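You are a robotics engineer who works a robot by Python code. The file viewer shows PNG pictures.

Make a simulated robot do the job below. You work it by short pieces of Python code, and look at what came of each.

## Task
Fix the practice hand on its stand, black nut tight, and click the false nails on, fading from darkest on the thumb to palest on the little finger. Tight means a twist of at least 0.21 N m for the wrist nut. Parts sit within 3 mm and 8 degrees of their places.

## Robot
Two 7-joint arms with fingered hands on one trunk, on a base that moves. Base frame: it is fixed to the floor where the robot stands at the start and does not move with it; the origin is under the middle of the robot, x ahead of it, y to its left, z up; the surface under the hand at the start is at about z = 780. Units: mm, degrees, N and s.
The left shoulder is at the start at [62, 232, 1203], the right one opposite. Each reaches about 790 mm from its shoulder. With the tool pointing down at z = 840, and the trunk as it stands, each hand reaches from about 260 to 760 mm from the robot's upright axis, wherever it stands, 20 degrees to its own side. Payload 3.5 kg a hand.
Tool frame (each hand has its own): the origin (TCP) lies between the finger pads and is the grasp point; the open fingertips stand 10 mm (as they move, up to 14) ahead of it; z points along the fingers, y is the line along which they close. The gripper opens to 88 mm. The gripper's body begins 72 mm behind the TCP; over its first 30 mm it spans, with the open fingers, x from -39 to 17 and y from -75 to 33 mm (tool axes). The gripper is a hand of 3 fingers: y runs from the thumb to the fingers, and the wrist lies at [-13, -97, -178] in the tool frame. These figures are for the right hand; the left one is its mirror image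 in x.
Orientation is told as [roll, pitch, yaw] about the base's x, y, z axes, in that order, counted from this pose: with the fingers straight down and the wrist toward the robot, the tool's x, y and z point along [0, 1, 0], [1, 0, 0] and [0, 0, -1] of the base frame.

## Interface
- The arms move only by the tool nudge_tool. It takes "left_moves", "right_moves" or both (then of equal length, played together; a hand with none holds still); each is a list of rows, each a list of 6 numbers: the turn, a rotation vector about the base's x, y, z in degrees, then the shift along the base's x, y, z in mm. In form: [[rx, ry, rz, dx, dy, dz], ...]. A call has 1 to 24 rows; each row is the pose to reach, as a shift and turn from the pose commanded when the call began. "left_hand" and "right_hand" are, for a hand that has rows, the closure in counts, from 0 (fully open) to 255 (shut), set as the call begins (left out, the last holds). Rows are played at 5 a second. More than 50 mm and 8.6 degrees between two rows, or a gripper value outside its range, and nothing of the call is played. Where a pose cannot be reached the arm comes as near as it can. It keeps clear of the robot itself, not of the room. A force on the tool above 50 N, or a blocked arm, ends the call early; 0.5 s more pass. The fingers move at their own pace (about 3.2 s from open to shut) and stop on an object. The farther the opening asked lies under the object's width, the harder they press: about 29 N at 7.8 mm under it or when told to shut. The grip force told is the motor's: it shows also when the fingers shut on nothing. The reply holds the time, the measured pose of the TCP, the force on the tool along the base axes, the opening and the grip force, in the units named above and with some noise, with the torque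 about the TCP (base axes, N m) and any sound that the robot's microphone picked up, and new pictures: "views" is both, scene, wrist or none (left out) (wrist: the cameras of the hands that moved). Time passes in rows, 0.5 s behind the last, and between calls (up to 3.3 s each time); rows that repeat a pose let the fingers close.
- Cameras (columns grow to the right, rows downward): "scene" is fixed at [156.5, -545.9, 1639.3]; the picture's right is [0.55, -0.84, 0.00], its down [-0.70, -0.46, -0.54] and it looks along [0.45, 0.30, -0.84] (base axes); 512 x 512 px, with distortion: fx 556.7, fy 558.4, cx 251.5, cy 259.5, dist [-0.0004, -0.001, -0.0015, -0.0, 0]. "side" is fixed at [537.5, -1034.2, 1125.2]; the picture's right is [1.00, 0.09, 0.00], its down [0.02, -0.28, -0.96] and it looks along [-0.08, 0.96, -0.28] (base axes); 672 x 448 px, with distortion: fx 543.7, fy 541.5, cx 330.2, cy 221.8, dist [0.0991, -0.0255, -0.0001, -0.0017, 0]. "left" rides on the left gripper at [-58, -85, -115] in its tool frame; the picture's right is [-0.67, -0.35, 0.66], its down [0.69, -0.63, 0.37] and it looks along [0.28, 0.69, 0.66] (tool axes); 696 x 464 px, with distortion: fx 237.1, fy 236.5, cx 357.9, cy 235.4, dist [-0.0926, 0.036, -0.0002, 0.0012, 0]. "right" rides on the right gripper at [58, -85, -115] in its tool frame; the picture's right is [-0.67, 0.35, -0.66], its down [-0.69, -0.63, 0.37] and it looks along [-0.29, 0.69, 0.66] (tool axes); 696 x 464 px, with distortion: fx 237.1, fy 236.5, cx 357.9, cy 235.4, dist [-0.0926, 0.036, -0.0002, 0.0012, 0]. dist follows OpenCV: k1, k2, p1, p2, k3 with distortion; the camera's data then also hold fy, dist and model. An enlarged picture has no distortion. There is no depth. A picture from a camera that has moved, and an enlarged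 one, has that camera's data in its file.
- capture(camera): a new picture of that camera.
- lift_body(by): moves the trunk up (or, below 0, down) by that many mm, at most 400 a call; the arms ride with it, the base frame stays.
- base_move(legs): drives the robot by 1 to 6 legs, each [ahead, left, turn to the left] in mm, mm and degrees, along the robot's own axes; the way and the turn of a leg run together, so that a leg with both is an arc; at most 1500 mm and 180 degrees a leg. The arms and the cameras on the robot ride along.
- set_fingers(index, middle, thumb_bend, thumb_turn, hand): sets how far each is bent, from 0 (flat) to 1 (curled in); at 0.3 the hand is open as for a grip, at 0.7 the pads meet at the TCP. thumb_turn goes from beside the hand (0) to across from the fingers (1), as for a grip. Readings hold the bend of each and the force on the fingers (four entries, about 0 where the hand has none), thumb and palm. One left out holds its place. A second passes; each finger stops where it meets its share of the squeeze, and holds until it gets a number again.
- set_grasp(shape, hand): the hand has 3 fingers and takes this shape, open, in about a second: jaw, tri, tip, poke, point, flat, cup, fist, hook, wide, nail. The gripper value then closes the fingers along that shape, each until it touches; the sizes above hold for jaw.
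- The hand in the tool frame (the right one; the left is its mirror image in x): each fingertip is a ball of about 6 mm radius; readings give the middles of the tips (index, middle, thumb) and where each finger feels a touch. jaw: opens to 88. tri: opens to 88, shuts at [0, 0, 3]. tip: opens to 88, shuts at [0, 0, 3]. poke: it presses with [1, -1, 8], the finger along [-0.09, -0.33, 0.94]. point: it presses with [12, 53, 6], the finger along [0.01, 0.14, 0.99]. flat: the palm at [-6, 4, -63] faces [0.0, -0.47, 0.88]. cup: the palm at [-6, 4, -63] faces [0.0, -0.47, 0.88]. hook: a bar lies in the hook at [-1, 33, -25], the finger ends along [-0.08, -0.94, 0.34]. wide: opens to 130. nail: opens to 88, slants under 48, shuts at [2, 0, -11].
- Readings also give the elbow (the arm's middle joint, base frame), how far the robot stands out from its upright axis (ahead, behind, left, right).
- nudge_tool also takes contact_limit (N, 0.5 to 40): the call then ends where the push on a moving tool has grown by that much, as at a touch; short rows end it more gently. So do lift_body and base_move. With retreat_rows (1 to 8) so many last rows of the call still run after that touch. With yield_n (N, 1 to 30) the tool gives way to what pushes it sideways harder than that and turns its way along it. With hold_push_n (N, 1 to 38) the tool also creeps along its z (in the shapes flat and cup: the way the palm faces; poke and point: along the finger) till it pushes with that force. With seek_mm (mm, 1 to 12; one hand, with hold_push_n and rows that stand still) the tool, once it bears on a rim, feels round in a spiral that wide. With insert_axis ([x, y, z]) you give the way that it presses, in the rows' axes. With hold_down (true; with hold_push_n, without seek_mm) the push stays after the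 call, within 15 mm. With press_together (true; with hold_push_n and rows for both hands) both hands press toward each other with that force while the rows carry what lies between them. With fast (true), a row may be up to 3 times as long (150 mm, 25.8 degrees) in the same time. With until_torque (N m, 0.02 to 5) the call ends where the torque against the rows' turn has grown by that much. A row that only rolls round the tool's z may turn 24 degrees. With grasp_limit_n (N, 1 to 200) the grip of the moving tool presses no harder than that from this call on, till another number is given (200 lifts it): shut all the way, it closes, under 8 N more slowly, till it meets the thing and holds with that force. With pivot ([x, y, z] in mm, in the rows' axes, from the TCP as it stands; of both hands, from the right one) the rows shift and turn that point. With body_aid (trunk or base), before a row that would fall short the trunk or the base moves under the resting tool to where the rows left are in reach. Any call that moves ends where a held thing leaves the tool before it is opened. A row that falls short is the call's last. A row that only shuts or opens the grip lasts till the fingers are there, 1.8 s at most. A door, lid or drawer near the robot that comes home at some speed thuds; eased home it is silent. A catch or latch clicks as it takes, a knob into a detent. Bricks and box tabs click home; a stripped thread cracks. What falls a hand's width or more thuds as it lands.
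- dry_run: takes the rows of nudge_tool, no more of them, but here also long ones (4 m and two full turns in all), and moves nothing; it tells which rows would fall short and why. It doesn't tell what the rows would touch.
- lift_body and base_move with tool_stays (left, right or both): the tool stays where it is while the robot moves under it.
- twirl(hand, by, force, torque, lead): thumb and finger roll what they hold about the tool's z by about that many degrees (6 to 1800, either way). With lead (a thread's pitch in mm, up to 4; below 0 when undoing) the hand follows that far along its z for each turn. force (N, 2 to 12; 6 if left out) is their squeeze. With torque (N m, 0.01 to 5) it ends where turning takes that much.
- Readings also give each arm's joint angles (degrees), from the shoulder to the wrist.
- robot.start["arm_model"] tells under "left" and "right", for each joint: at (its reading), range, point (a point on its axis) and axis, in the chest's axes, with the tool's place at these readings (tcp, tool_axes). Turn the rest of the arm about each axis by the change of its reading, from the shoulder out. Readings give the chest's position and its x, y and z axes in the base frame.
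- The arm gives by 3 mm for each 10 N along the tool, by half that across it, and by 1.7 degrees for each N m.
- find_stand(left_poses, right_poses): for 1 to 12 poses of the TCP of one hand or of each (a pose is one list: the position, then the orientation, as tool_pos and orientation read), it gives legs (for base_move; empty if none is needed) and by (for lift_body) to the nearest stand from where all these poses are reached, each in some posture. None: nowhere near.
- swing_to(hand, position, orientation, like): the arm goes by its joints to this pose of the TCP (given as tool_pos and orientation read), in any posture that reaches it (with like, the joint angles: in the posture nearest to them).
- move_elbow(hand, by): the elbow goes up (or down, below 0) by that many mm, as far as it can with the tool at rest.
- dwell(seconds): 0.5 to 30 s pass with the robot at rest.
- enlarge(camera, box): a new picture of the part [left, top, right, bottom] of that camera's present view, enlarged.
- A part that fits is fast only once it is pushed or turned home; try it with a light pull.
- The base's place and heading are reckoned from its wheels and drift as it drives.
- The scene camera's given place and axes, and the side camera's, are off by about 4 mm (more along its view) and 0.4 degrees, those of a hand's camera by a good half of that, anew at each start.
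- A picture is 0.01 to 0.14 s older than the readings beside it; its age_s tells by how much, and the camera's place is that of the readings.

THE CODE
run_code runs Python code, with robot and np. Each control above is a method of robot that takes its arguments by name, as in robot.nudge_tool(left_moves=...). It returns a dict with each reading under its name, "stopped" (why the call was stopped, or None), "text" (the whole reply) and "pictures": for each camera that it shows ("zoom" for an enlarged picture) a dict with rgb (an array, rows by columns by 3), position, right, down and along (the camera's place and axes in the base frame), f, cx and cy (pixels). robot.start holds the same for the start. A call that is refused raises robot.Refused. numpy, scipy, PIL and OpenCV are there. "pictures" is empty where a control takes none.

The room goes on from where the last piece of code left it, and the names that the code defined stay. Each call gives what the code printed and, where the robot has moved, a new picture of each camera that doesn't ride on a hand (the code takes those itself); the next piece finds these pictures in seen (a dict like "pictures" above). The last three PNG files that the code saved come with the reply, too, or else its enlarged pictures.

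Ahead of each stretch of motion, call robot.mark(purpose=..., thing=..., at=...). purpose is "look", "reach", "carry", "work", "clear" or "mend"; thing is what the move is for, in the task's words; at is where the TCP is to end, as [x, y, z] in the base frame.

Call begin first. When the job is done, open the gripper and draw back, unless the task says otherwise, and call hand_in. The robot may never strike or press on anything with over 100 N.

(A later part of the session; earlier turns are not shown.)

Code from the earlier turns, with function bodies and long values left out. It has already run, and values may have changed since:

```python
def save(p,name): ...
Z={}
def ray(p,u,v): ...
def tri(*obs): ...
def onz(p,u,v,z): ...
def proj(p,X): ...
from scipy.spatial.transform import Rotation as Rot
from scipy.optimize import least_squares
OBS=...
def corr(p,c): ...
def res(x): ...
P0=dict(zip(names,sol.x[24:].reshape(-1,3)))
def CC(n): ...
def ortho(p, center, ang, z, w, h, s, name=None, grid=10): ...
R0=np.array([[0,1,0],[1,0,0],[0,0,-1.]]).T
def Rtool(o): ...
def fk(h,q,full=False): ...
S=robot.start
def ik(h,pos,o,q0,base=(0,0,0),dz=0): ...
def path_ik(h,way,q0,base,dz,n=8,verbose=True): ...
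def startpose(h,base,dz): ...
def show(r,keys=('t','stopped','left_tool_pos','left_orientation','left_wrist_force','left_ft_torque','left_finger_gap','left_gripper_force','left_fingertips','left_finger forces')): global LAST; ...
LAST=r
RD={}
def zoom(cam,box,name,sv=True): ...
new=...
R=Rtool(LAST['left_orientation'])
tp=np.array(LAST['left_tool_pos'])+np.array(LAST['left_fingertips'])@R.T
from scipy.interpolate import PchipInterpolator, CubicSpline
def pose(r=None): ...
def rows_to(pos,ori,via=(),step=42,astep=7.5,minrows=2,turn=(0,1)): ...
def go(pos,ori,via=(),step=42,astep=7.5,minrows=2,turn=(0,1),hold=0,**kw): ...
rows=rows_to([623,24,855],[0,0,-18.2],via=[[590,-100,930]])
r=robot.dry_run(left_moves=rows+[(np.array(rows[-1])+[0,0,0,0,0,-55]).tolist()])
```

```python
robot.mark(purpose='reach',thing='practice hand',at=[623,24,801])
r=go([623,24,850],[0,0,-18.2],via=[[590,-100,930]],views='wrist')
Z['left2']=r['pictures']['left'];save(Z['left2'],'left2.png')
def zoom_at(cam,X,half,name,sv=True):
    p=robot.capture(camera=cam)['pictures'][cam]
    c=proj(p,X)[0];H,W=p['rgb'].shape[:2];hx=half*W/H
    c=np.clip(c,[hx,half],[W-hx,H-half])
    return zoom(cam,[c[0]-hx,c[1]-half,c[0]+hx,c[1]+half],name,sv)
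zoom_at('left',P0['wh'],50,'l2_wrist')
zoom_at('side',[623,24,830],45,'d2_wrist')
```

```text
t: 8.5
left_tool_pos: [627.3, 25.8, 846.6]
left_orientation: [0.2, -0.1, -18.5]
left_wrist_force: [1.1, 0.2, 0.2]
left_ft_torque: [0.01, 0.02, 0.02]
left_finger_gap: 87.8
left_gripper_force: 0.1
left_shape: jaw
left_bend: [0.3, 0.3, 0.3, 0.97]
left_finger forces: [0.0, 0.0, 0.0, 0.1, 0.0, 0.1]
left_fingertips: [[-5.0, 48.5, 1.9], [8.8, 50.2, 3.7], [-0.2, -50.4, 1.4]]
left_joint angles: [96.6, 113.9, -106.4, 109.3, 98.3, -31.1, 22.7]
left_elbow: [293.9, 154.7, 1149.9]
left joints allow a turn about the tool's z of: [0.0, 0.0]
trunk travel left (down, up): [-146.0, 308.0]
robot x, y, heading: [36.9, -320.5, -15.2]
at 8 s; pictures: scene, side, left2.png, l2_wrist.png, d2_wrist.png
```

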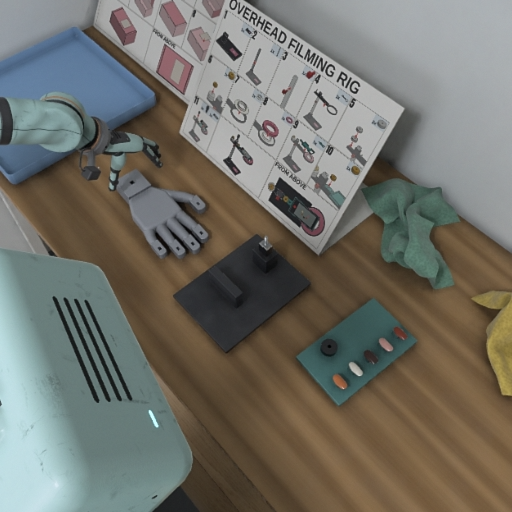

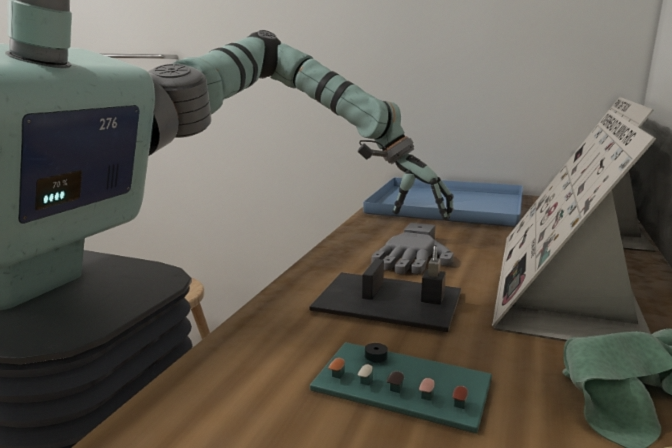

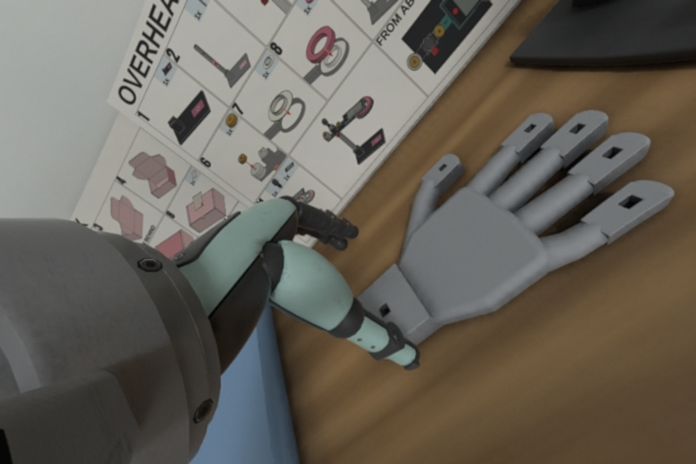

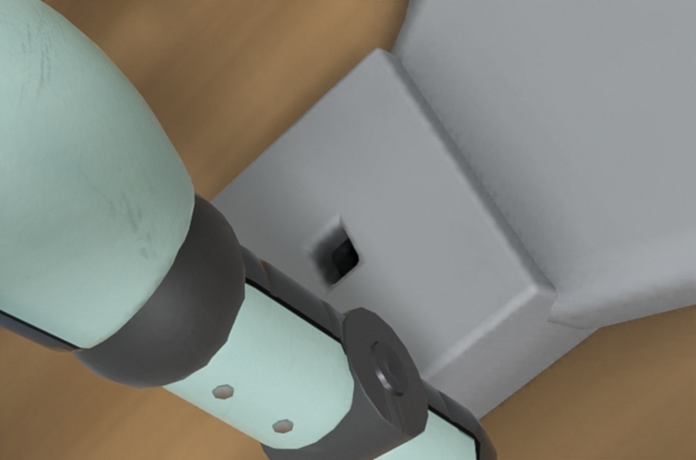

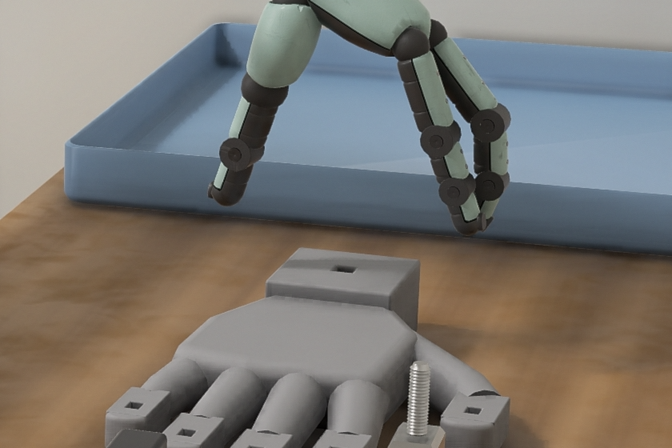

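```python
print(Z['left2']['position'],Z['l2_wrist']['position'],Z['left2']['along'].tolist(),Z['l2_wrist']['along'].tolist())
zoom('left',[415,95,585,210],'l2_a')
zoom('left',[540,110,690,240],'l2_b')
zoom_at('scene',[623,24,830],45,'s2_wrist')
p0,R=pose();p=Z['left2']
CAMT=R.T@(p['position']-p0);CAMR=R.T@np.c_[p['right'],p['down'],p['along']]
print(CAMT,CAMR.round(4).tolist())
for pic,rd in [('left0',S),('left1',None)]:
    if rd: 
        p0,R=pose(rd);p=Z[pic];print(R.T@(p['position']-p0),(R.T@np.c_[p['right'],p['down'],p['along']]).round(4).tolist())
```

```text
[527.3  -2.2 960.9] [527.3  -2.2 960.9] [0.75, 0.0524, -0.6593] [0.75, 0.0524, -0.6593]
[ -57.88  -85.75 -114.65] [[-0.6724, 0.683, 0.2854], [-0.347, -0.6313, 0.6935], [0.6538, 0.3673, 0.6615]]
[ -56.65  -83.6  -115.  ] [[-0.6708, 0.6841, 0.2869], [-0.3468, -0.631, 0.6939], [0.6555, 0.3659, 0.6605]]
at 8 s; pictures: l2_a.png, l2_b.png, s2_wrist.png
```

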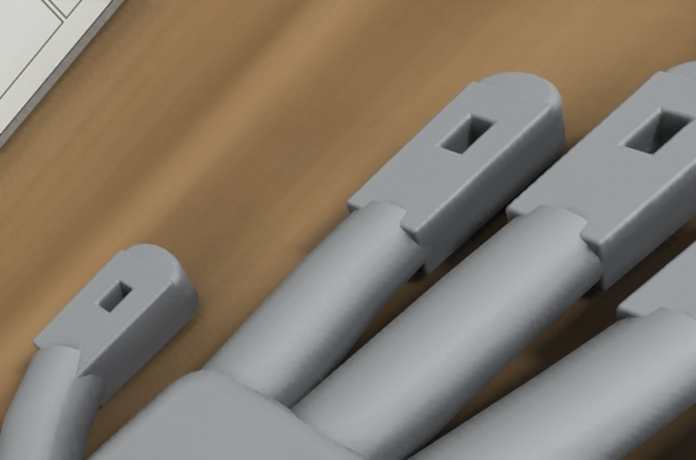

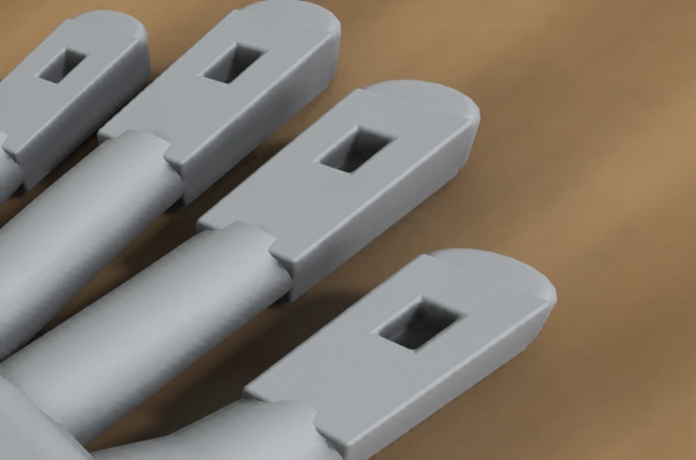

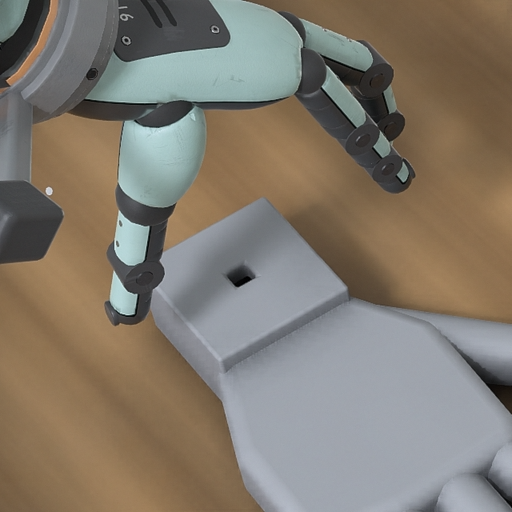

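```python
for k,o in new.items(): OBS[k].append(o)
for k,o in {'wh':('l2_wrist',334,252),'w2':('l2_wrist',384,49),'w3':('l2_wrist',543,288),'k0':('l2_a',115,295.5),'k1':('l2_a',467,134),'k2':('l2_b',233.5,64),'k3':('l2_b',354,150),'k4':('l2_b',418.5,324)}.items(): OBS[k].append(o)
CAMT=np.array([-58,-85,-115.]);CAMR=np.array([[-0.6716,0.6835,0.2862],[-0.3469,-0.6312,0.6937],[0.6546,0.3666,0.661]]);u_,_,v_=np.linalg.svd(CAMR);CAMR=u_@v_
def campose(p):
    if isinstance(p,str): p=Z[p]
    R=np.c_[p['right'],p['down'],p['along']]@CAMR.T;u_,_,v_=np.linalg.svd(R);R=u_@v_
    return np.array(p['position'])-R@CAMT,R
def eul(R): return Rot.from_matrix(R@R0.T).as_euler('xyz',degrees=True)
def station(n):
    return n.split('_')[0]
def mk(n,G,ST=None):
    # G: scene(6) side(6) right(6) leftmount(6) drift(3)
    p=Z[n] if isinstance(n,str) else n
    c=n[0] if isinstance(n,str) else 'l'
    if c=='s': q=corr(p,G[0:6])
    elif c=='d': q=corr(p,G[6:12])
    elif c=='r': q=corr(p,G[12:18])
    else:
        _,R=campose(p);q=corr(p,np.r_[R@G[18:21],R@G[21:24]])
        if ST is not None and isinstance(n,str) and station(n) in ST: q=corr(q,ST[station(n)])
    if c in 'sdr' or (isinstance(n,str) and station(n)=='l'):
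        Rz=Rot.from_euler('z',G[26],degrees=True).as_matrix();o=np.array([560,-260,0])
        q=dict(q);q['position']=o+Rz@(q['position']-o)+[G[24],G[25],0]
        for a in('right','down','along'): q[a]=Rz@q[a]
    return q
def bundle(sp=0.4,sa=0.08,verbose=True):
    global G,ST,P
    names=list(OBS);sts=sorted({station(o[0]) for k in names for o in OBS[k] if o[0][0]=='l'})
    pics=sorted({o[0] for k in names for o in OBS[k]})
    by={n:[(i,u,v,(1.0 if k[0] in 'kKnsN' or k=='wh' else 0.4)) for i,k in enumerate(names) for (m,u,v) in OBS[k] if m==n] for n in pics}
    by={n:np.array(b) for n,b in by.items()}
    def unpack(x): return x[:27],dict(zip(sts,x[27:27+6*len(sts)].reshape(-1,6))),x[27+6*len(sts):].reshape(-1,3)
    sig=np.r_[[3]*3,[.3]*3,[3]*3,[.3]*3,[3]*3,[.3]*3,[1.5]*3,[.2]*3,10,10,1]
    def res(x):
        g,st,PP=unpack(x);r=[]
        for n in pics:
            b=by[n];r.append(((proj(mk(n,g,st),PP[b[:,0].astype(int)])-b[:,1:3])*b[:,3:4]).ravel())
        r.append(g/sig)
        for s in sts: r.append(st[s]/np.r_[[sp]*3,[sa]*3])
        return np.concatenate(r)
    x0=np.r_[np.zeros(27+6*len(sts)),np.concatenate([tri(*OBS[k])[0] for k in names])]
    s=least_squares(res,x0,loss='soft_l1',f_scale=1.5)
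    G,ST,PP=unpack(s.x);P=dict(zip(names,PP))
    if verbose:
        print('rms',np.sqrt(np.mean(s.fun**2)),'cost',s.cost);print(G[:24].reshape(4,6),G[24:]);print(ST)
def W(n): return mk(n,G,ST)
bundle(0.05,0.01);bundle(1.5,0.15);bundle()
for k in P: print(k,P[k])
for n in['left0','left1','left2']: a,b=campose(n);print(n,a,eul(b))
```

```text
rms 0.464749701635443 cost 29.824241528141116
[[ 1.18  1.13 -1.94  0.09 -0.32  0.11]
 [-0.28  1.95 -1.91  0.24  0.06 -0.22]
 [ 6.13  4.54 -4.13 -0.11  0.07  0.46]
 [-1.98 -1.39 -2.44  0.19  0.11  0.11]] [-1.86  1.81  0.17]
{'l': array([-0., -0.,  0., -0.,  0., -0.]), 'l1': array([-0., -0.,  0.,  0., -0.,  0.]), 'l2': array([ 0.,  0., -0.,  0.,  0., -0.])}
rms 0.43814989751574784 cost 26.99223999993108
[[ 0.41  0.61 -0.66 -0.01 -0.3   0.11]
 [-0.48 -0.04 -1.42  0.16  0.06 -0.22]
 [ 5.22  3.42 -4.03 -0.22  0.08  0.46]
 [-0.86 -0.9  -1.51  0.12 -0.    0.09]] [-0.32  4.05  0.2 ]
{'l': array([-0.91, -0.78,  0.5 , -0.07,  0.08, -0.05]), 'l1': array([-0.28, -0.58,  1.27,  0.01, -0.04,  0.02]), 'l2': array([ 0.29,  0.49, -0.35,  0.05,  0.  , -0.01])}
rms 0.45714294923731064 cost 29.05447896583688
[[ 1.06  1.11 -1.67  0.05 -0.32  0.11]
 [-0.24  1.52 -1.76  0.21  0.06 -0.22]
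 [ 5.96  4.17 -4.1  -0.15  0.07  0.47]
 [-1.7  -1.33 -2.17  0.16  0.07  0.1 ]] [-1.54  2.6   0.18]
{'l': array([-0.08, -0.1 ,  0.04, -0.04,  0.03, -0.02]), 'l1': array([-0.05, -0.08,  0.18,  0.02, -0.02,  0.01]), 'l2': array([ 0.05,  0.08, -0.1 ,  0.03,  0.  , -0.  ])}
wh [628.58  44.24 808.54]
k0 [666.39 -85.76 794.19]
k1 [ 613.65 -131.73  794.05]
k2 [ 585.29 -133.07  793.83]
k3 [ 562.17 -117.11  793.73]
k4 [543.33 -89.03 793.55]
w0 [612.4   77.11 807.55]
w1 [660.85  60.33 808.76]
w2 [644.66  10.39 806.46]
w3 [595.41  25.89 806.76]
stud [ 626.14 -264.97  870.97]
nut [ 542.59 -443.35  799.03]
bA [ 482.   -166.11  786.04]
bB [ 674.64 -216.23  785.47]
bC [ 638.63 -355.28  785.34]
bD [ 445.69 -304.54  785.04]
tA [ 503.05 -404.32  782.28]
tB [ 673.1  -461.71  783.62]
tC [ 641.26 -559.51  783.26]
tD [ 470.58 -502.67  782.87]
pA [ 616.27 -245.17  826.46]
pD [ 607.82 -277.92  826.29]
pC [ 635.43 -285.29  826.33]
qA [ 622.1  -253.58  846.26]
qD [ 616.96 -272.86  846.51]
qC [ 630.24 -276.31  846.73]
rA [ 539.05 -205.61  825.86]
rB [ 553.15 -209.12  826.03]
rC [ 535.03 -277.89  825.9 ]
rD [ 521.08 -274.04  826.13]
left0 [ 461.84  -78.52 1116.79] [ 0.17 -0.01 -0.11]
left1 [ 459.61 -517.12 1008.78] [  0.19  -0.13 -15.26]
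left2 [626.56  26.03 846.16] [  0.13  -0.09 -18.5 ]
at 8 s; pictures: none, as the robot has not moved
```

```python
def pose(r=None):
    if r is not None: return np.array(r['left_tool_pos'],float),Rtool(r['left_orientation'])
    return campose(robot.capture(camera='left')['pictures']['left'])
def where():
    a,b=pose();print('cam-pose',a,eul(b));return a,b
r=go([623.3,28.0,800],[0,0,-18.0],minrows=4,left_hand=45);where()
r=robot.nudge_tool(left_moves=[[0]*6],left_hand=255,views='wrist');show(r);where()
zoom_at('side',[623,24,815],45,'d3_wrist')
zoom_at('left',P['wh'],60,'l3_wrist')
zoom_at('scene',[623,24,815],45,'s3_wrist')
```

```text
t: 9.9
left_tool_pos: [622.2, 27.1, 803.0]
left_orientation: [-0.5, 0.5, -17.9]
left_wrist_force: [-0.7, 0.3, -0.6]
left_ft_torque: [0.0, 0.02, 0.01]
left_finger_gap: 71.3
left_gripper_force: 0.0
left_shape: jaw
left_bend: [0.37, 0.37, 0.38, 0.98]
left_finger forces: [0.0, 0.0, 0.1, 0.0, 0.1, 0.0]
left_fingertips: [[-4.8, 42.2, 2.7], [8.5, 41.8, 2.7], [-0.3, -43.0, 1.6]]
left_joint angles: [91.4, 110.4, -109.2, 108.2, 89.3, -22.4, 27.3]
left_elbow: [307.0, 149.6, 1141.9]
left joints allow a turn about the tool's z of: [0.0, 0.0]
trunk travel left (down, up): [-146.0, 308.0]
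robot x, y, heading: [36.9, -320.5, -15.2]
cam-pose [621.62  27.1  803.01] [ -0.24   0.37 -18.04]
t: 11.6
left_tool_pos: [622.4, 27.3, 802.9]
left_orientation: [-0.5, 0.5, -17.9]
left_wrist_force: [0.5, -1.2, 0.5]
left_mean force: [-0.02, 0.05, 0.05]
left_ft_torque: [0.01, 0.01, 0.06]
left_finger_gap: 40.8
left_gripper_force: 28.3
left_shape: jaw
left_bend: [0.48, 0.49, 0.55, 1.0]
left_finger forces: [16.7, 11.6, 0.0, 0.0, 28.3, 0.0]
left_fingertips: [[-5.1, 29.6, 2.5], [9.1, 30.3, 3.0], [0.1, -29.0, 3.2]]
left_touch: [[-5.7, 27.5, 3.5], [8.7, 26.4, 3.3], [0.0, -24.7, 2.7]]
left_joint angles: [91.4, 110.5, -109.2, 108.2, 89.3, -22.4, 27.2]
left_elbow: [307.0, 149.6, 1141.9]
left joints allow a turn about the tool's z of: [0.0, 0.0]
trunk travel left (down, up): [-146.0, 308.0]
robot x, y, heading: [36.9, -320.5, -15.2]
cam-pose [621.85  27.32 802.94] [ -0.2    0.37 -18.07]
at 12 s; pictures: scene, side, d3_wrist.png, l3_wrist.png, s3_wrist.png
```

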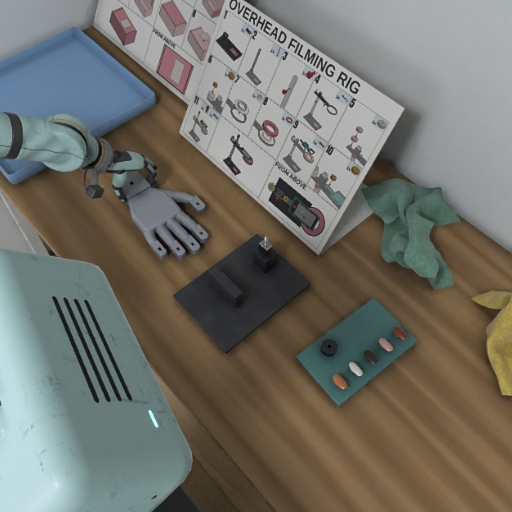

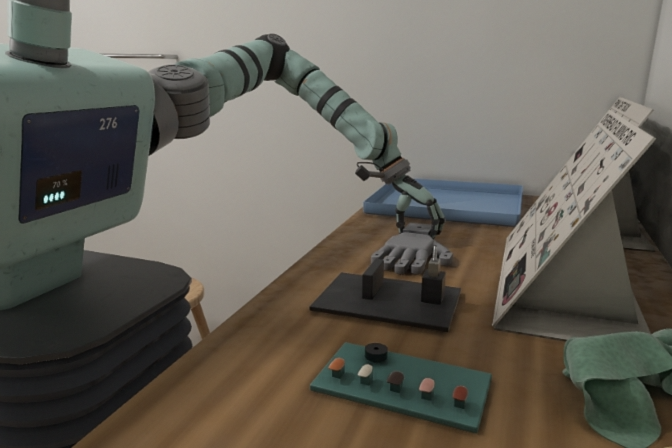

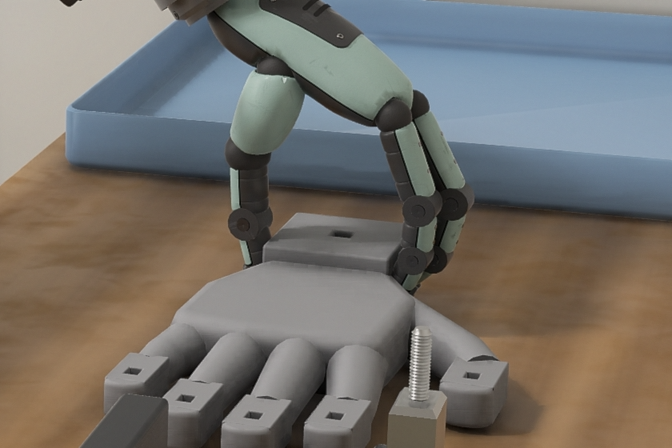

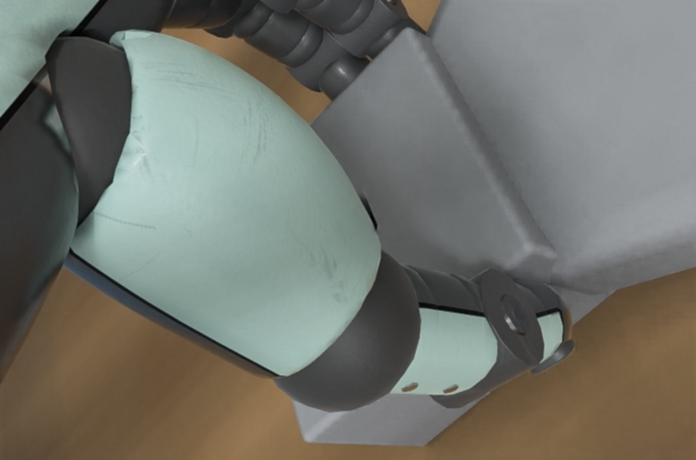

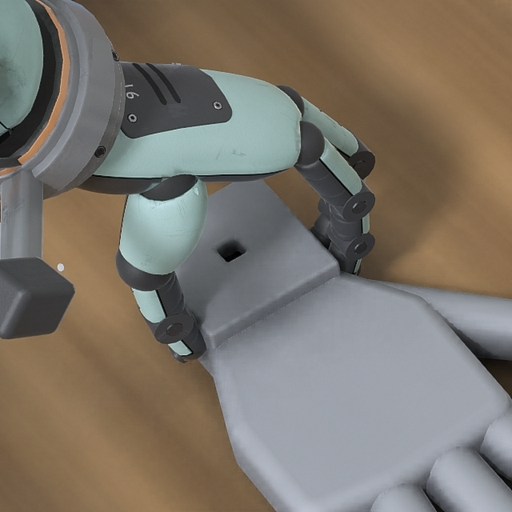

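```python
Z['l3_full']=robot.capture(camera='left')['pictures']['left'];save(Z['l3_full'],'l3_full.png')
PG,RG=pose()
robot.mark(purpose='carry',thing='practice hand',at=[610,-261,851])
r=robot.nudge_tool(left_moves=[[0,0,0,0,0,5],[0,0,0,0,0,15],[0,0,0,-1,-2,30],[0,0,0,-3,-6,48]],views='wrist');show(r);where()
Z['l4_full']=r['pictures']['left'];save(Z['l4_full'],'l4_full.png')
zoom_at('side',[610,-40,840],50,'d4_hand')
```

```text
t: 12.8
left_tool_pos: [617.5, 22.9, 849.0]
left_orientation: [0.1, 0.3, -17.9]
left_wrist_force: [-0.8, -1.1, -2.3]
left_ft_torque: [0.09, -0.05, 0.02]
left_finger_gap: 38.7
left_gripper_force: 28.8
left_shape: jaw
left_bend: [0.49, 0.49, 0.55, 1.0]
left_finger forces: [16.3, 12.3, 0.0, 0.0, 27.9, 0.1]
left_fingertips: [[-4.4, 28.6, 2.9], [9.7, 29.8, 3.0], [0.1, -29.0, 3.2]]
left_touch: [[-5.5, 26.2, 4.2], [8.9, 26.3, 2.7], [-0.1, -26.1, 2.4]]
left_joint angles: [94.7, 115.4, -103.7, 111.7, 96.7, -32.7, 26.0]
left_elbow: [283.2, 156.8, 1150.1]
left joints allow a turn about the tool's z of: [0.0, 0.0]
trunk travel left (down, up): [-146.0, 308.0]
robot x, y, heading: [36.9, -320.5, -15.2]
cam-pose [617.38  23.94 848.94] [  0.11   0.45 -18.03]
at 13 s; pictures: scene, side, l3_full.png, l4_full.png, d4_hand.png
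```

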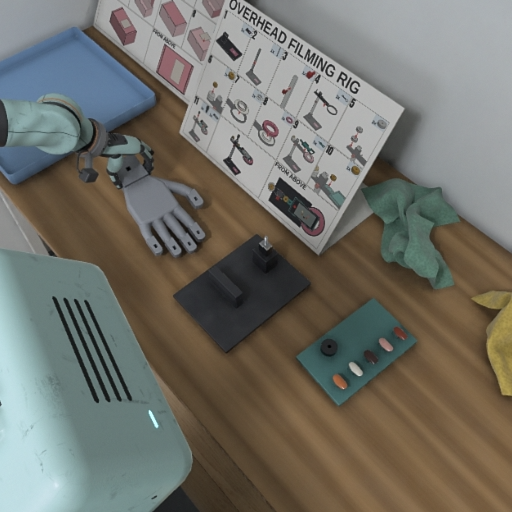

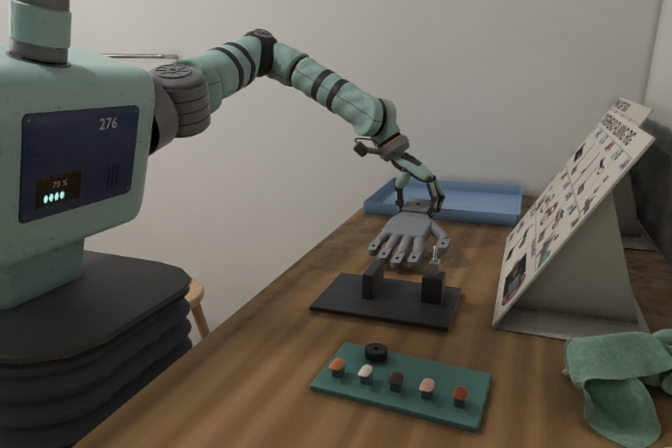

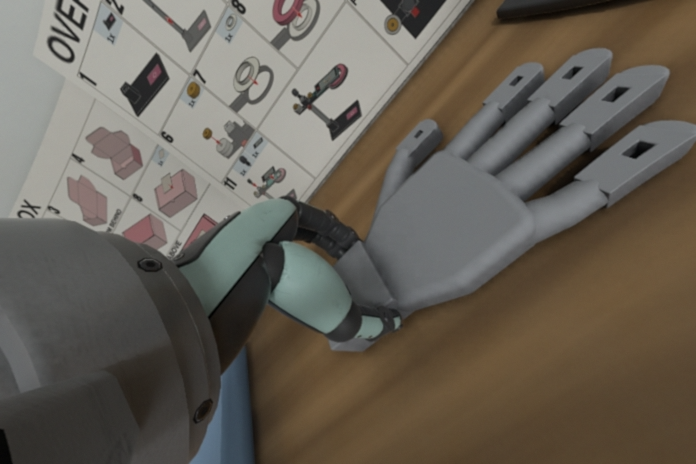

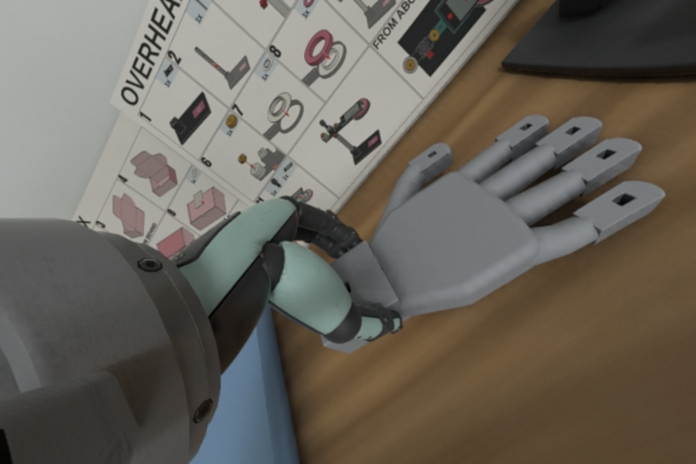

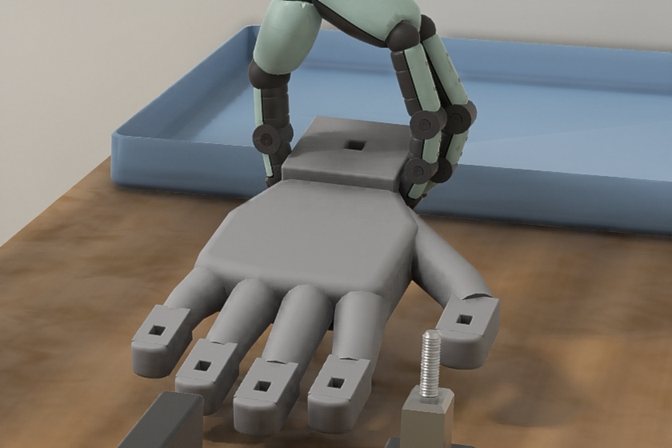

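```python
zoom('left',[415,100,585,210],'l4_a')
zoom('left',[540,110,690,240],'l4_b')
zoom('scene',[105,150,225,270],'s4_hand')
```

```text
at 13 s; pictures: l4_a.png, l4_b.png, s4_hand.png
```

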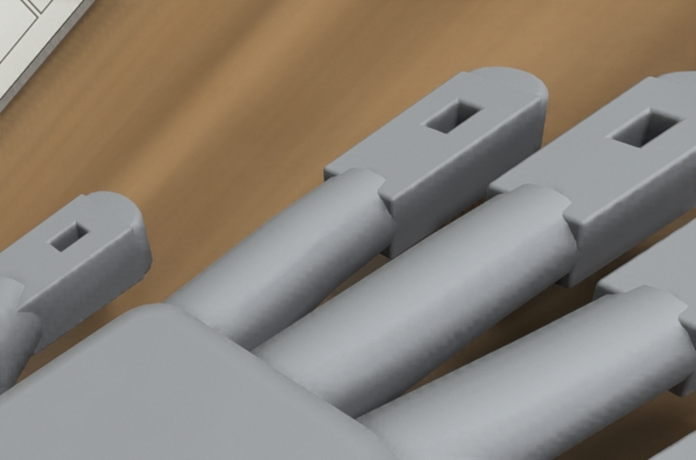

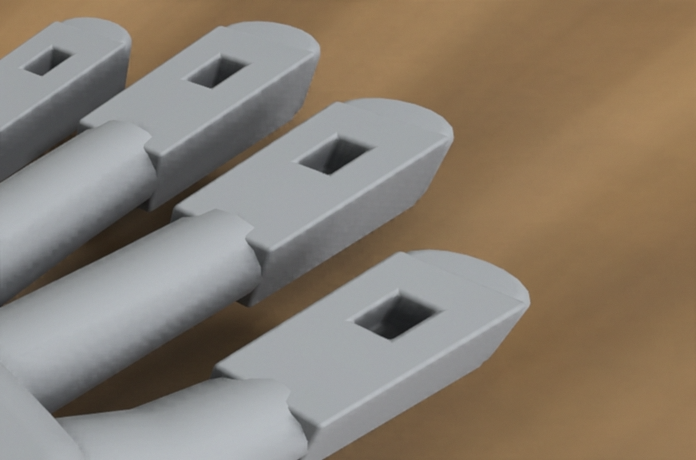

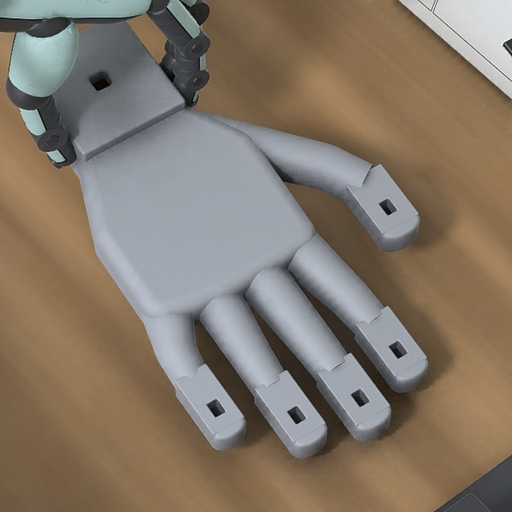

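```python
# model of the practice hand in its own frame (origin: wrist hole top, x along fingers)
mid=(P['k1']+P['k2']+P['k3']+P['k4'])/4-P['wh'];a0=np.degrees(np.arctan2(mid[1],mid[0]));print(a0)
Rh0=Rot.from_euler('z',a0,degrees=True).as_matrix()
HM={k:Rh0.T@(P[k]-P['wh']) for k in ['wh','k0','k1','k2','k3','k4','w0','w1','w2','w3']}
print(HM)
def fit_hand(obs,p0,yaw):
    cs={n:W(n) for n in {o[1] for o in obs}}
    def f(x):
        R=Rot.from_euler('xyz',x[3:],degrees=True).as_matrix()
        return np.concatenate([proj(cs[n],x[:3]+R@HM[k])[0]-[u,v] for k,n,u,v in obs])
    s=least_squares(f,np.r_[p0,0,0,yaw]);print('hand',s.x,'rms',np.sqrt(np.mean(s.fun**2)));print(s.fun.reshape(-1,2).T)
    return s.x[:3],Rot.from_euler('xyz',s.x[3:],degrees=True).as_matrix()
o4=[('wh','s4_hand',99.5,80),('k0','s4_hand',387.5,206.5),('k1','s4_hand',397.5,349.5),('k2','s4_hand',361,397.5),('k3','s4_hand',295.5,415),('k4','s4_hand',216,408),
('wh','d4_hand',354.5,145),('k0','d4_hand',464.5,319),('k1','d4_hand',336.5,383),('k2','d4_hand',262,386),('k3','d4_hand',202,366),('k4','d4_hand',157,331),
('k0','l4_a',69.5,237),('k1','l4_a',453,116.5),('k2','l4_b',217,71),('k3','l4_b',335,155),('k4','l4_b',396,315)]
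hp,hR=fit_hand(o4,[625,40,858],-108)
for k in HM: print(k,hp+hR@HM[k])
```

```text
-107.94956248569196
{'wh': array([0., 0., 0.]), 'k0': array([112.02,  76.03, -14.35]), 'k1': array([172.01,  40.03, -14.49]), 'k2': array([182.02,  13.46, -14.71]), 'k3': array([173.96, -13.46, -14.82]), 'k4': array([153.06, -40.03, -14.99]), 'w0': array([-26.28, -25.53,  -1.  ]), 'w1': array([-25.25,  25.74,   0.21]), 'w2': array([27.24, 25.73, -2.08]), 'w3': array([ 27.68, -25.9 ,  -1.78])}
hand [ 622.19   37.34  858.34   -0.99   13.49 -109.35] rms 1.6826961434999632
[[-0.18 -1.8  -2.48 -4.14 -2.09 -2.99  0.09 -1.37 -1.87 -0.76  0.23 -0.22 -2.52 -1.29 -0.21 -1.27 -0.34]
 [-0.45  1.29  1.18  1.27  0.28  0.18 -0.27  2.25  2.42  2.83  2.04  1.22 -0.44 -2.07 -1.44 -2.08 -0.15]]
wh [622.19  37.34 858.34]
k0 [658.79 -87.09 816.96]
k1 [ 605.46 -130.3   803.43]
k2 [ 577.16 -130.74  801.33]
k3 [ 554.33 -114.51  803.56]
k4 [535.97 -86.59 808.72]
w0 [606.61  70.03 863.93]
w1 [654.64  52.03 864.  ]
w2 [637.85   4.39 849.52]
w3 [588.91  20.83 850.58]
at 13 s; pictures: none, as the robot has not moved
```

```python
p0,Rc=pose()
HT=(Rc.T@(hp-p0),Rc.T@hR);print(HT[0])
vax=hR[:,1]
Rt=Rot.from_rotvec(-vax*np.radians(14)).as_matrix()@Rc
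print(eul(Rt))
# reach test at the stand with this lean
Rs=Rot.from_euler('z',165.2,degrees=True).as_matrix()@HT[1].T;ps=np.array([626,-265,910])-Rs@HT[0];print(ps,eul(Rs))
rows=rows_to(ps,Rs,via=[[610,-50,915]]);print(robot.dry_run(left_moves=rows+[(np.array(rows[-1])+[0,0,0,0,0,-55]).tolist()])['text'])
r=go(p0+[-1,-3,12],Rt,minrows=7,views='wrist');where()
Z['l5_full']=r['pictures']['left'];save(Z['l5_full'],'l5_full.png')
zoom_at('side',[610,-40,840],50,'d5_hand')
```

```text
[14.25  0.36 -9.37]
[-13.89   0.73 -17.93]
[ 610.5  -260.9   904.19] [ -13.4    -0.24 -103.62]
every row is in reach
left fingertips at the last pose, as now bent (base frame): [[599.0, -290.0, 849.0], [612.0, -293.0, 846.0], [617.0, -235.0, 848.0]]
t: 14.4
left_tool_pos: [618.2, 19.0, 863.0]
left_orientation: [-14.0, 0.6, -17.7]
left_wrist_force: [0.5, 0.4, -1.3]
left_ft_torque: [0.11, -0.01, 0.01]
left_finger_gap: 38.7
left_gripper_force: 29.2
left_shape: jaw
left_bend: [0.49, 0.49, 0.56, 1.0]
left_finger forces: [16.5, 12.4, 0.0, 0.1, 28.2, 0.0]
left_fingertips: [[-4.4, 28.6, 2.9], [9.7, 29.8, 3.0], [0.1, -29.0, 3.2]]
left_touch: [[-6.0, 27.4, 4.1], [8.8, 26.0, 3.8], [0.2, -25.0, 1.8]]
left_joint angles: [97.0, 115.4, -106.7, 103.7, 134.4, -34.3, -1.9]
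left_elbow: [285.2, 156.5, 1151.3]
left joints allow a turn about the tool's z of: [20.0, 0.0]
trunk travel left (down, up): [-146.0, 308.0]
robot x, y, heading: [36.9, -320.5, -15.2]
cam-pose [617.36  19.36 861.48] [-14.01   0.75 -17.95]
at 14 s; pictures: scene, side, l5_full.png, d5_hand.png
```

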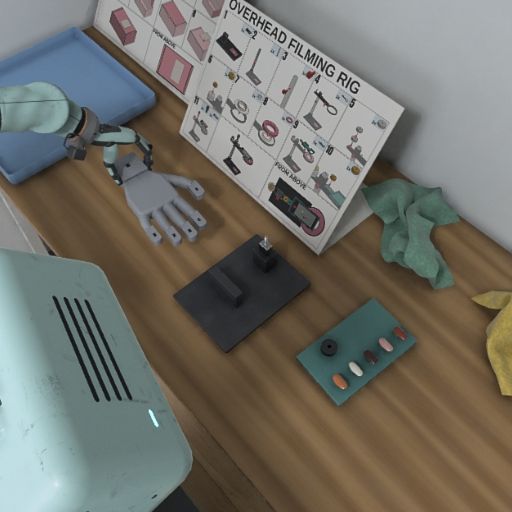

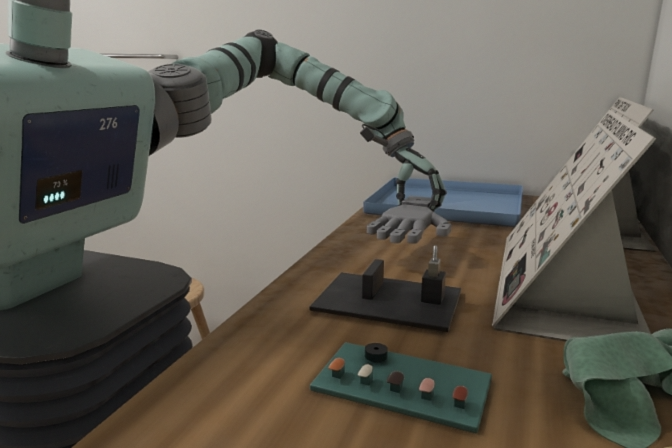

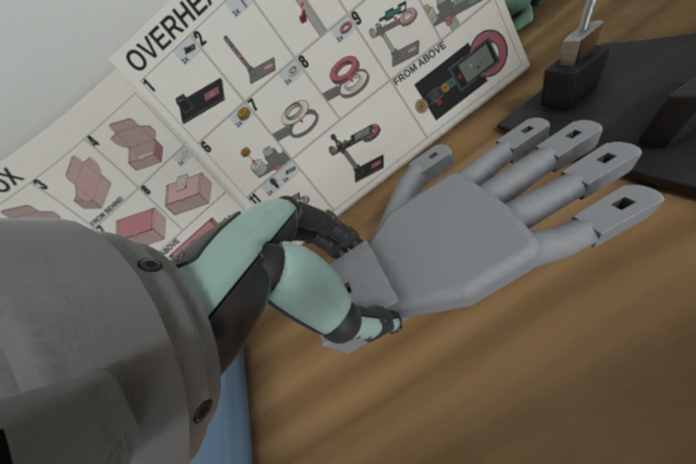

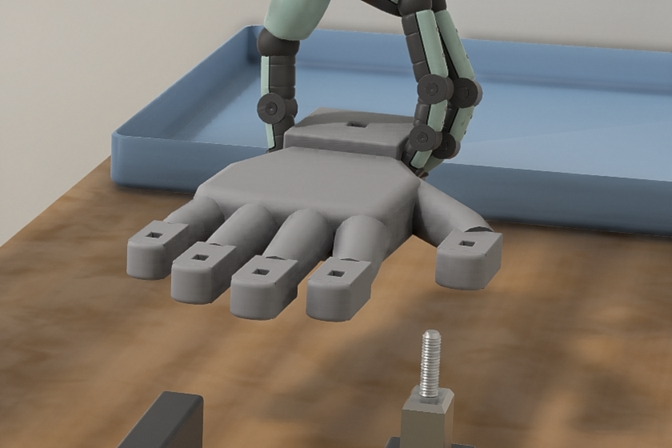

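```python
Rs=Rot.from_euler('xyz',[0,-1.0,165.2],degrees=True).as_matrix()@HT[1].T;ps=np.array([626.1,-265,913])-Rs@HT[0];print(ps,eul(Rs))
r=go(ps,Rs,via=[[613,-90,905],[611,-200,914]],minrows=22,turn=(0,0.95),views='wrist');where()
Z['l6_full']=r['pictures']['left'];save(Z['l6_full'],'l6_full.png')
zoom_at('side',[550,-250,870],62,'d6_hand')
zoom_at('scene',[550,-250,890],80,'s6_hand')
```

```text
[ 610.5  -260.88  907.47] [ -14.4    -0.22 -103.61]
t: 19.9
left_tool_pos: [610.0, -261.5, 908.7]
left_orientation: [-14.4, -0.4, -103.1]
left_wrist_force: [0.2, 0.7, -2.6]
left_ft_torque: [-0.02, -0.14, 0.0]
left_finger_gap: 38.8
left_gripper_force: 28.9
left_shape: jaw
left_bend: [0.49, 0.49, 0.55, 1.0]
left_finger forces: [16.4, 11.5, 0.0, 0.0, 27.4, 0.1]
left_fingertips: [[-4.4, 28.6, 2.9], [9.7, 29.8, 3.0], [0.1, -29.0, 3.2]]
left_touch: [[-6.6, 26.3, 3.3], [9.4, 26.5, 2.7], [-0.8, -26.1, 2.0]]
left_joint angles: [91.4, 68.2, -72.5, 80.7, 161.4, -92.3, -28.4]
left_elbow: [470.4, 17.6, 1091.1]
left joints allow a turn about the tool's z of: [10.0, -180.0]
trunk travel left (down, up): [-146.0, 308.0]
robot x, y, heading: [36.9, -320.5, -15.2]
cam-pose [ 610.06 -260.32  908.31] [ -14.3    -0.38 -103.21]
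at 20 s; pictures: scene, side, l6_full.png, d6_hand.png, s6_hand.png
```

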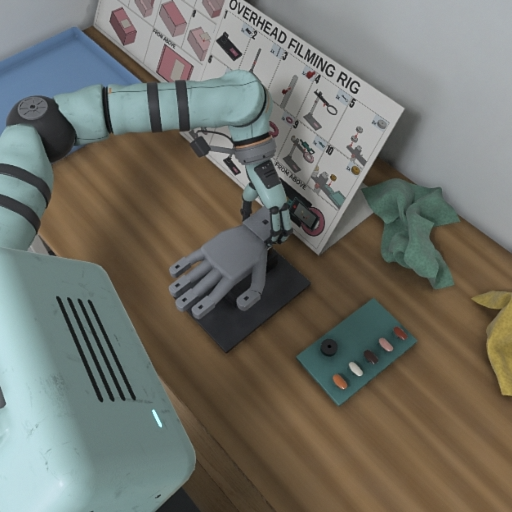

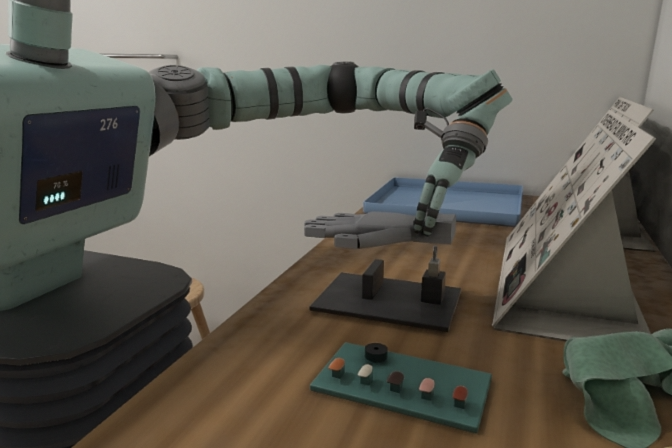

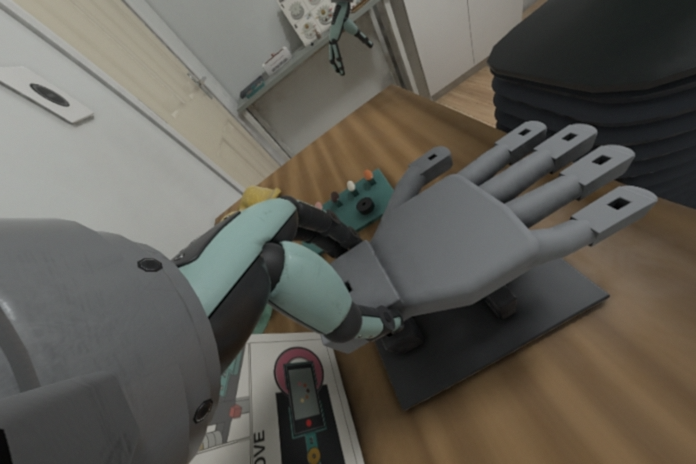

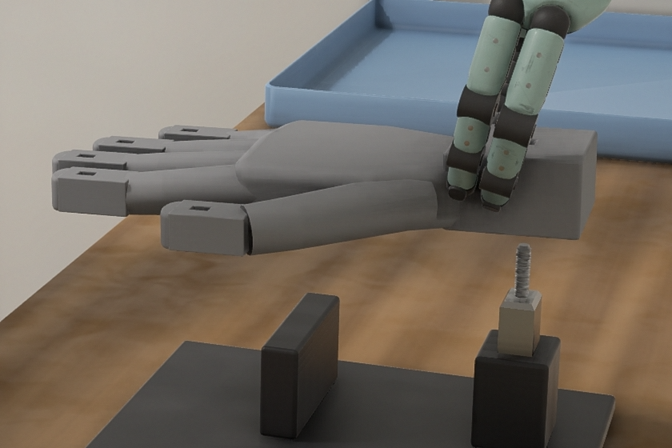

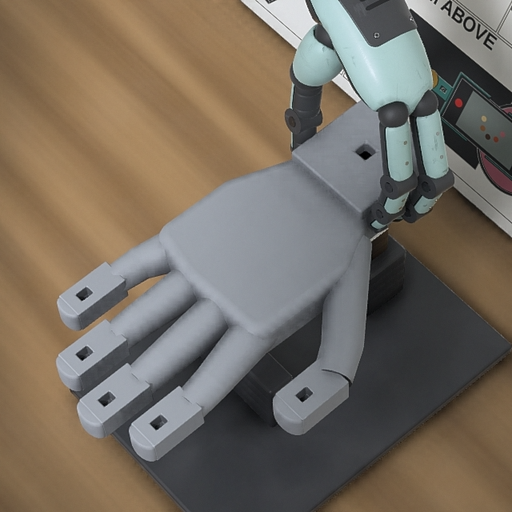

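```python
zoom('left',[415,100,585,210],'l6_a')
zoom('left',[540,110,690,240],'l6_b')
zoom_at('side',[620,-265,885],38,'d6_wrist')
```

```text
at 20 s; pictures: l6_a.png, l6_b.png, d6_wrist.png
```

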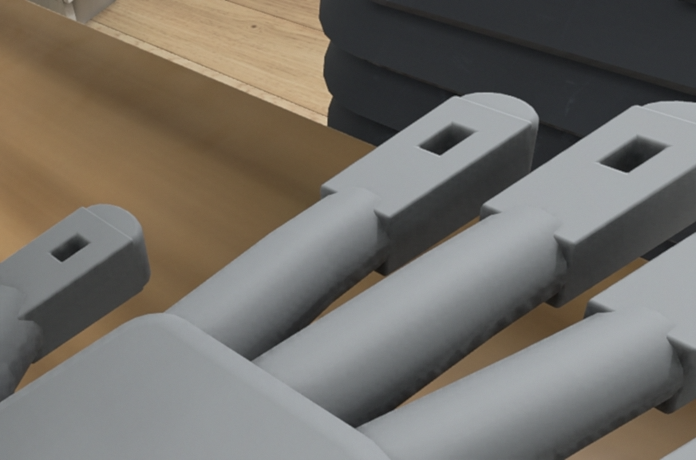

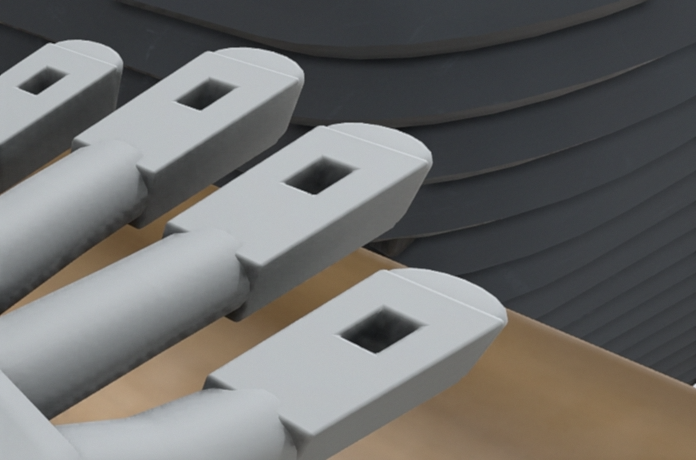

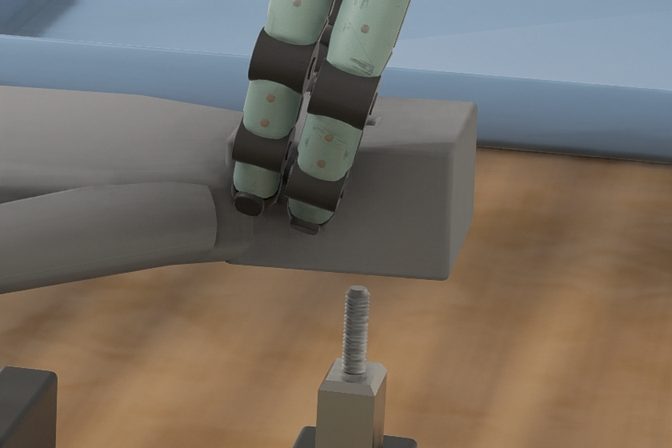

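```python
o6=[('wh','s6_hand',365,151.5),('k0','s6_hand',304,395),('k1','s6_hand',158.5,422.5),('k2','s6_hand',106,399.5),('k3','s6_hand',84.5,354),('k4','s6_hand',84.5,293.5),
('k0','d6_hand',200.5,208.5),('k1','d6_hand',85,174.5),('k2','d6_hand',85.5,156.5),('k3','d6_hand',124.5,142),('k4','d6_hand',189,130)]
l6=[('k0','l6_a',70,247.5),('k1','l6_a',447,139),('k2','l6_b',206,94),('k3','l6_b',320,175.5),('k4','l6_b',381,329.5)]
hp,hR=fit_hand(o6,[626,-265,913],165)
hp2,hR2=fit_hand(o6+l6,[626,-265,913],165)
hp3,hR3=fit_hand(l6,[626,-265,913],165)
print(proj(W('d6_wrist'),P['stud']),proj(W('d6_wrist'),hp))
print(proj(W('d6_wrist'),hp+np.array([[-26,26,0],[-26,26,-31],[-26,-26,0],[27,26,-31]])@hR.T))
print(proj(W('s6_hand'),hp+np.array([[27.5,26,-1],[27.5,-26,-1]])@hR.T))
for a,b in[('bA','bB'),('bD','bC'),('bA','bD'),('bB','bC')]:
    d=P[b]-P[a];print(np.degrees(np.arctan2(d[1],d[0])))
print((P['pA']+P['pC'])/2,(P['qA']+P['qC'])/2)
```

```text
hand [ 623.54 -264.17  914.23    0.12    1.43  166.15] rms 0.46463010663549875
[[ 0.16  0.    0.01  0.53 -0.11 -0.63 -1.06  1.07  0.34  0.2  -0.25]
 [-0.38 -0.23  0.33  0.1  -0.35  0.82  0.42 -0.44 -0.12 -0.13  0.13]]
hand [ 623.75 -263.71  913.66    0.33    1.3   166.19] rms 0.627387350900916
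[[-0.42 -0.37 -0.31  0.22 -0.41 -0.94 -0.54  1.5   0.72  0.52  0.01  1.66  0.19  0.12 -1.18 -0.21]
 [-0.38 -0.81 -0.17 -0.28 -0.58  0.78  0.28 -0.56 -0.06  0.18  0.75  0.02 -0.22  0.27 -0.26 -0.68]]
hand [ 624.46 -264.13  914.84   -0.01    1.39  165.95] rms 0.2598715547528727
[[-0.03 -0.11  0.52 -0.5   0.14]
 [ 0.05 -0.14  0.25 -0.18  0.04]]
[[357.58 287.8 ]] [[355.77 119.26]]
[[450.78 153.65]
 [446.22 279.03]
 [475.56  99.55]
 [224.93 262.33]]
[[360.99 214.04]
 [290.63 152.34]]
-14.58319033179324
-14.733987185276533
-104.69577690931148
-104.51706637913962
[ 625.85 -265.23  826.4 ] [ 626.17 -264.95  846.5 ]
at 20 s; pictures: none, as the robot has not moved
```

```python
p0,Rc=pose();hp=np.array([623.8,-264.1,914.2]);hR=Rot.from_euler('xyz',[0.1,1.4,166.1],degrees=True).as_matrix()
HT=(Rc.T@(hp-p0),Rc.T@hR)
def hand_target(x,y,z,pitch=0,yaw=165.35):
    Rs=Rot.from_euler('xyz',[0,pitch,yaw],degrees=True).as_matrix()@HT[1].T
    return np.array([x,y,z])-Rs@HT[0],Rs
def hand_now():
    p,R=pose();print('hand by tool',p+R@HT[0],Rot.from_matrix(R@HT[1]).as_euler('xyz',degrees=True))
ps,Rs=hand_target(626.1,-265.0,886)
r=go(ps,Rs,minrows=5,contact_limit=5);hand_now()
zoom_at('side',[620,-265,870],38,'d7_wrist')
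zoom_at('scene',[620,-265,880],43,'s7_wrist')
```

```text
t: 21.5
left_tool_pos: [612.9, -262.0, 879.4]
left_orientation: [-15.8, 0.0, -104.1]
left_wrist_force: [0.4, -0.5, -2.2]
left_ft_torque: [-0.01, -0.13, -0.02]
left_finger_gap: 38.8
left_gripper_force: 29.5
left_shape: jaw
left_bend: [0.49, 0.49, 0.55, 1.0]
left_finger forces: [16.4, 12.0, 0.0, 0.0, 27.7, 0.0]
left_fingertips: [[-4.4, 28.6, 2.9], [9.7, 29.8, 3.0], [0.1, -29.0, 3.2]]
left_touch: [[-5.8, 27.0, 2.8], [8.1, 25.9, 3.1], [-0.5, -26.0, 1.8]]
left_joint angles: [86.5, 65.0, -68.6, 78.1, 158.9, -94.7, -28.3]
left_elbow: [476.6, 7.8, 1066.4]
left joints allow a turn about the tool's z of: [10.0, -180.0]
trunk travel left (down, up): [-146.0, 308.0]
robot x, y, heading: [36.9, -320.5, -15.1]
hand by tool [ 626.18 -264.19  885.41] [ -0.24  -0.1  165.02]
at 21 s; pictures: scene, side, d7_wrist.png, s7_wrist.png
```

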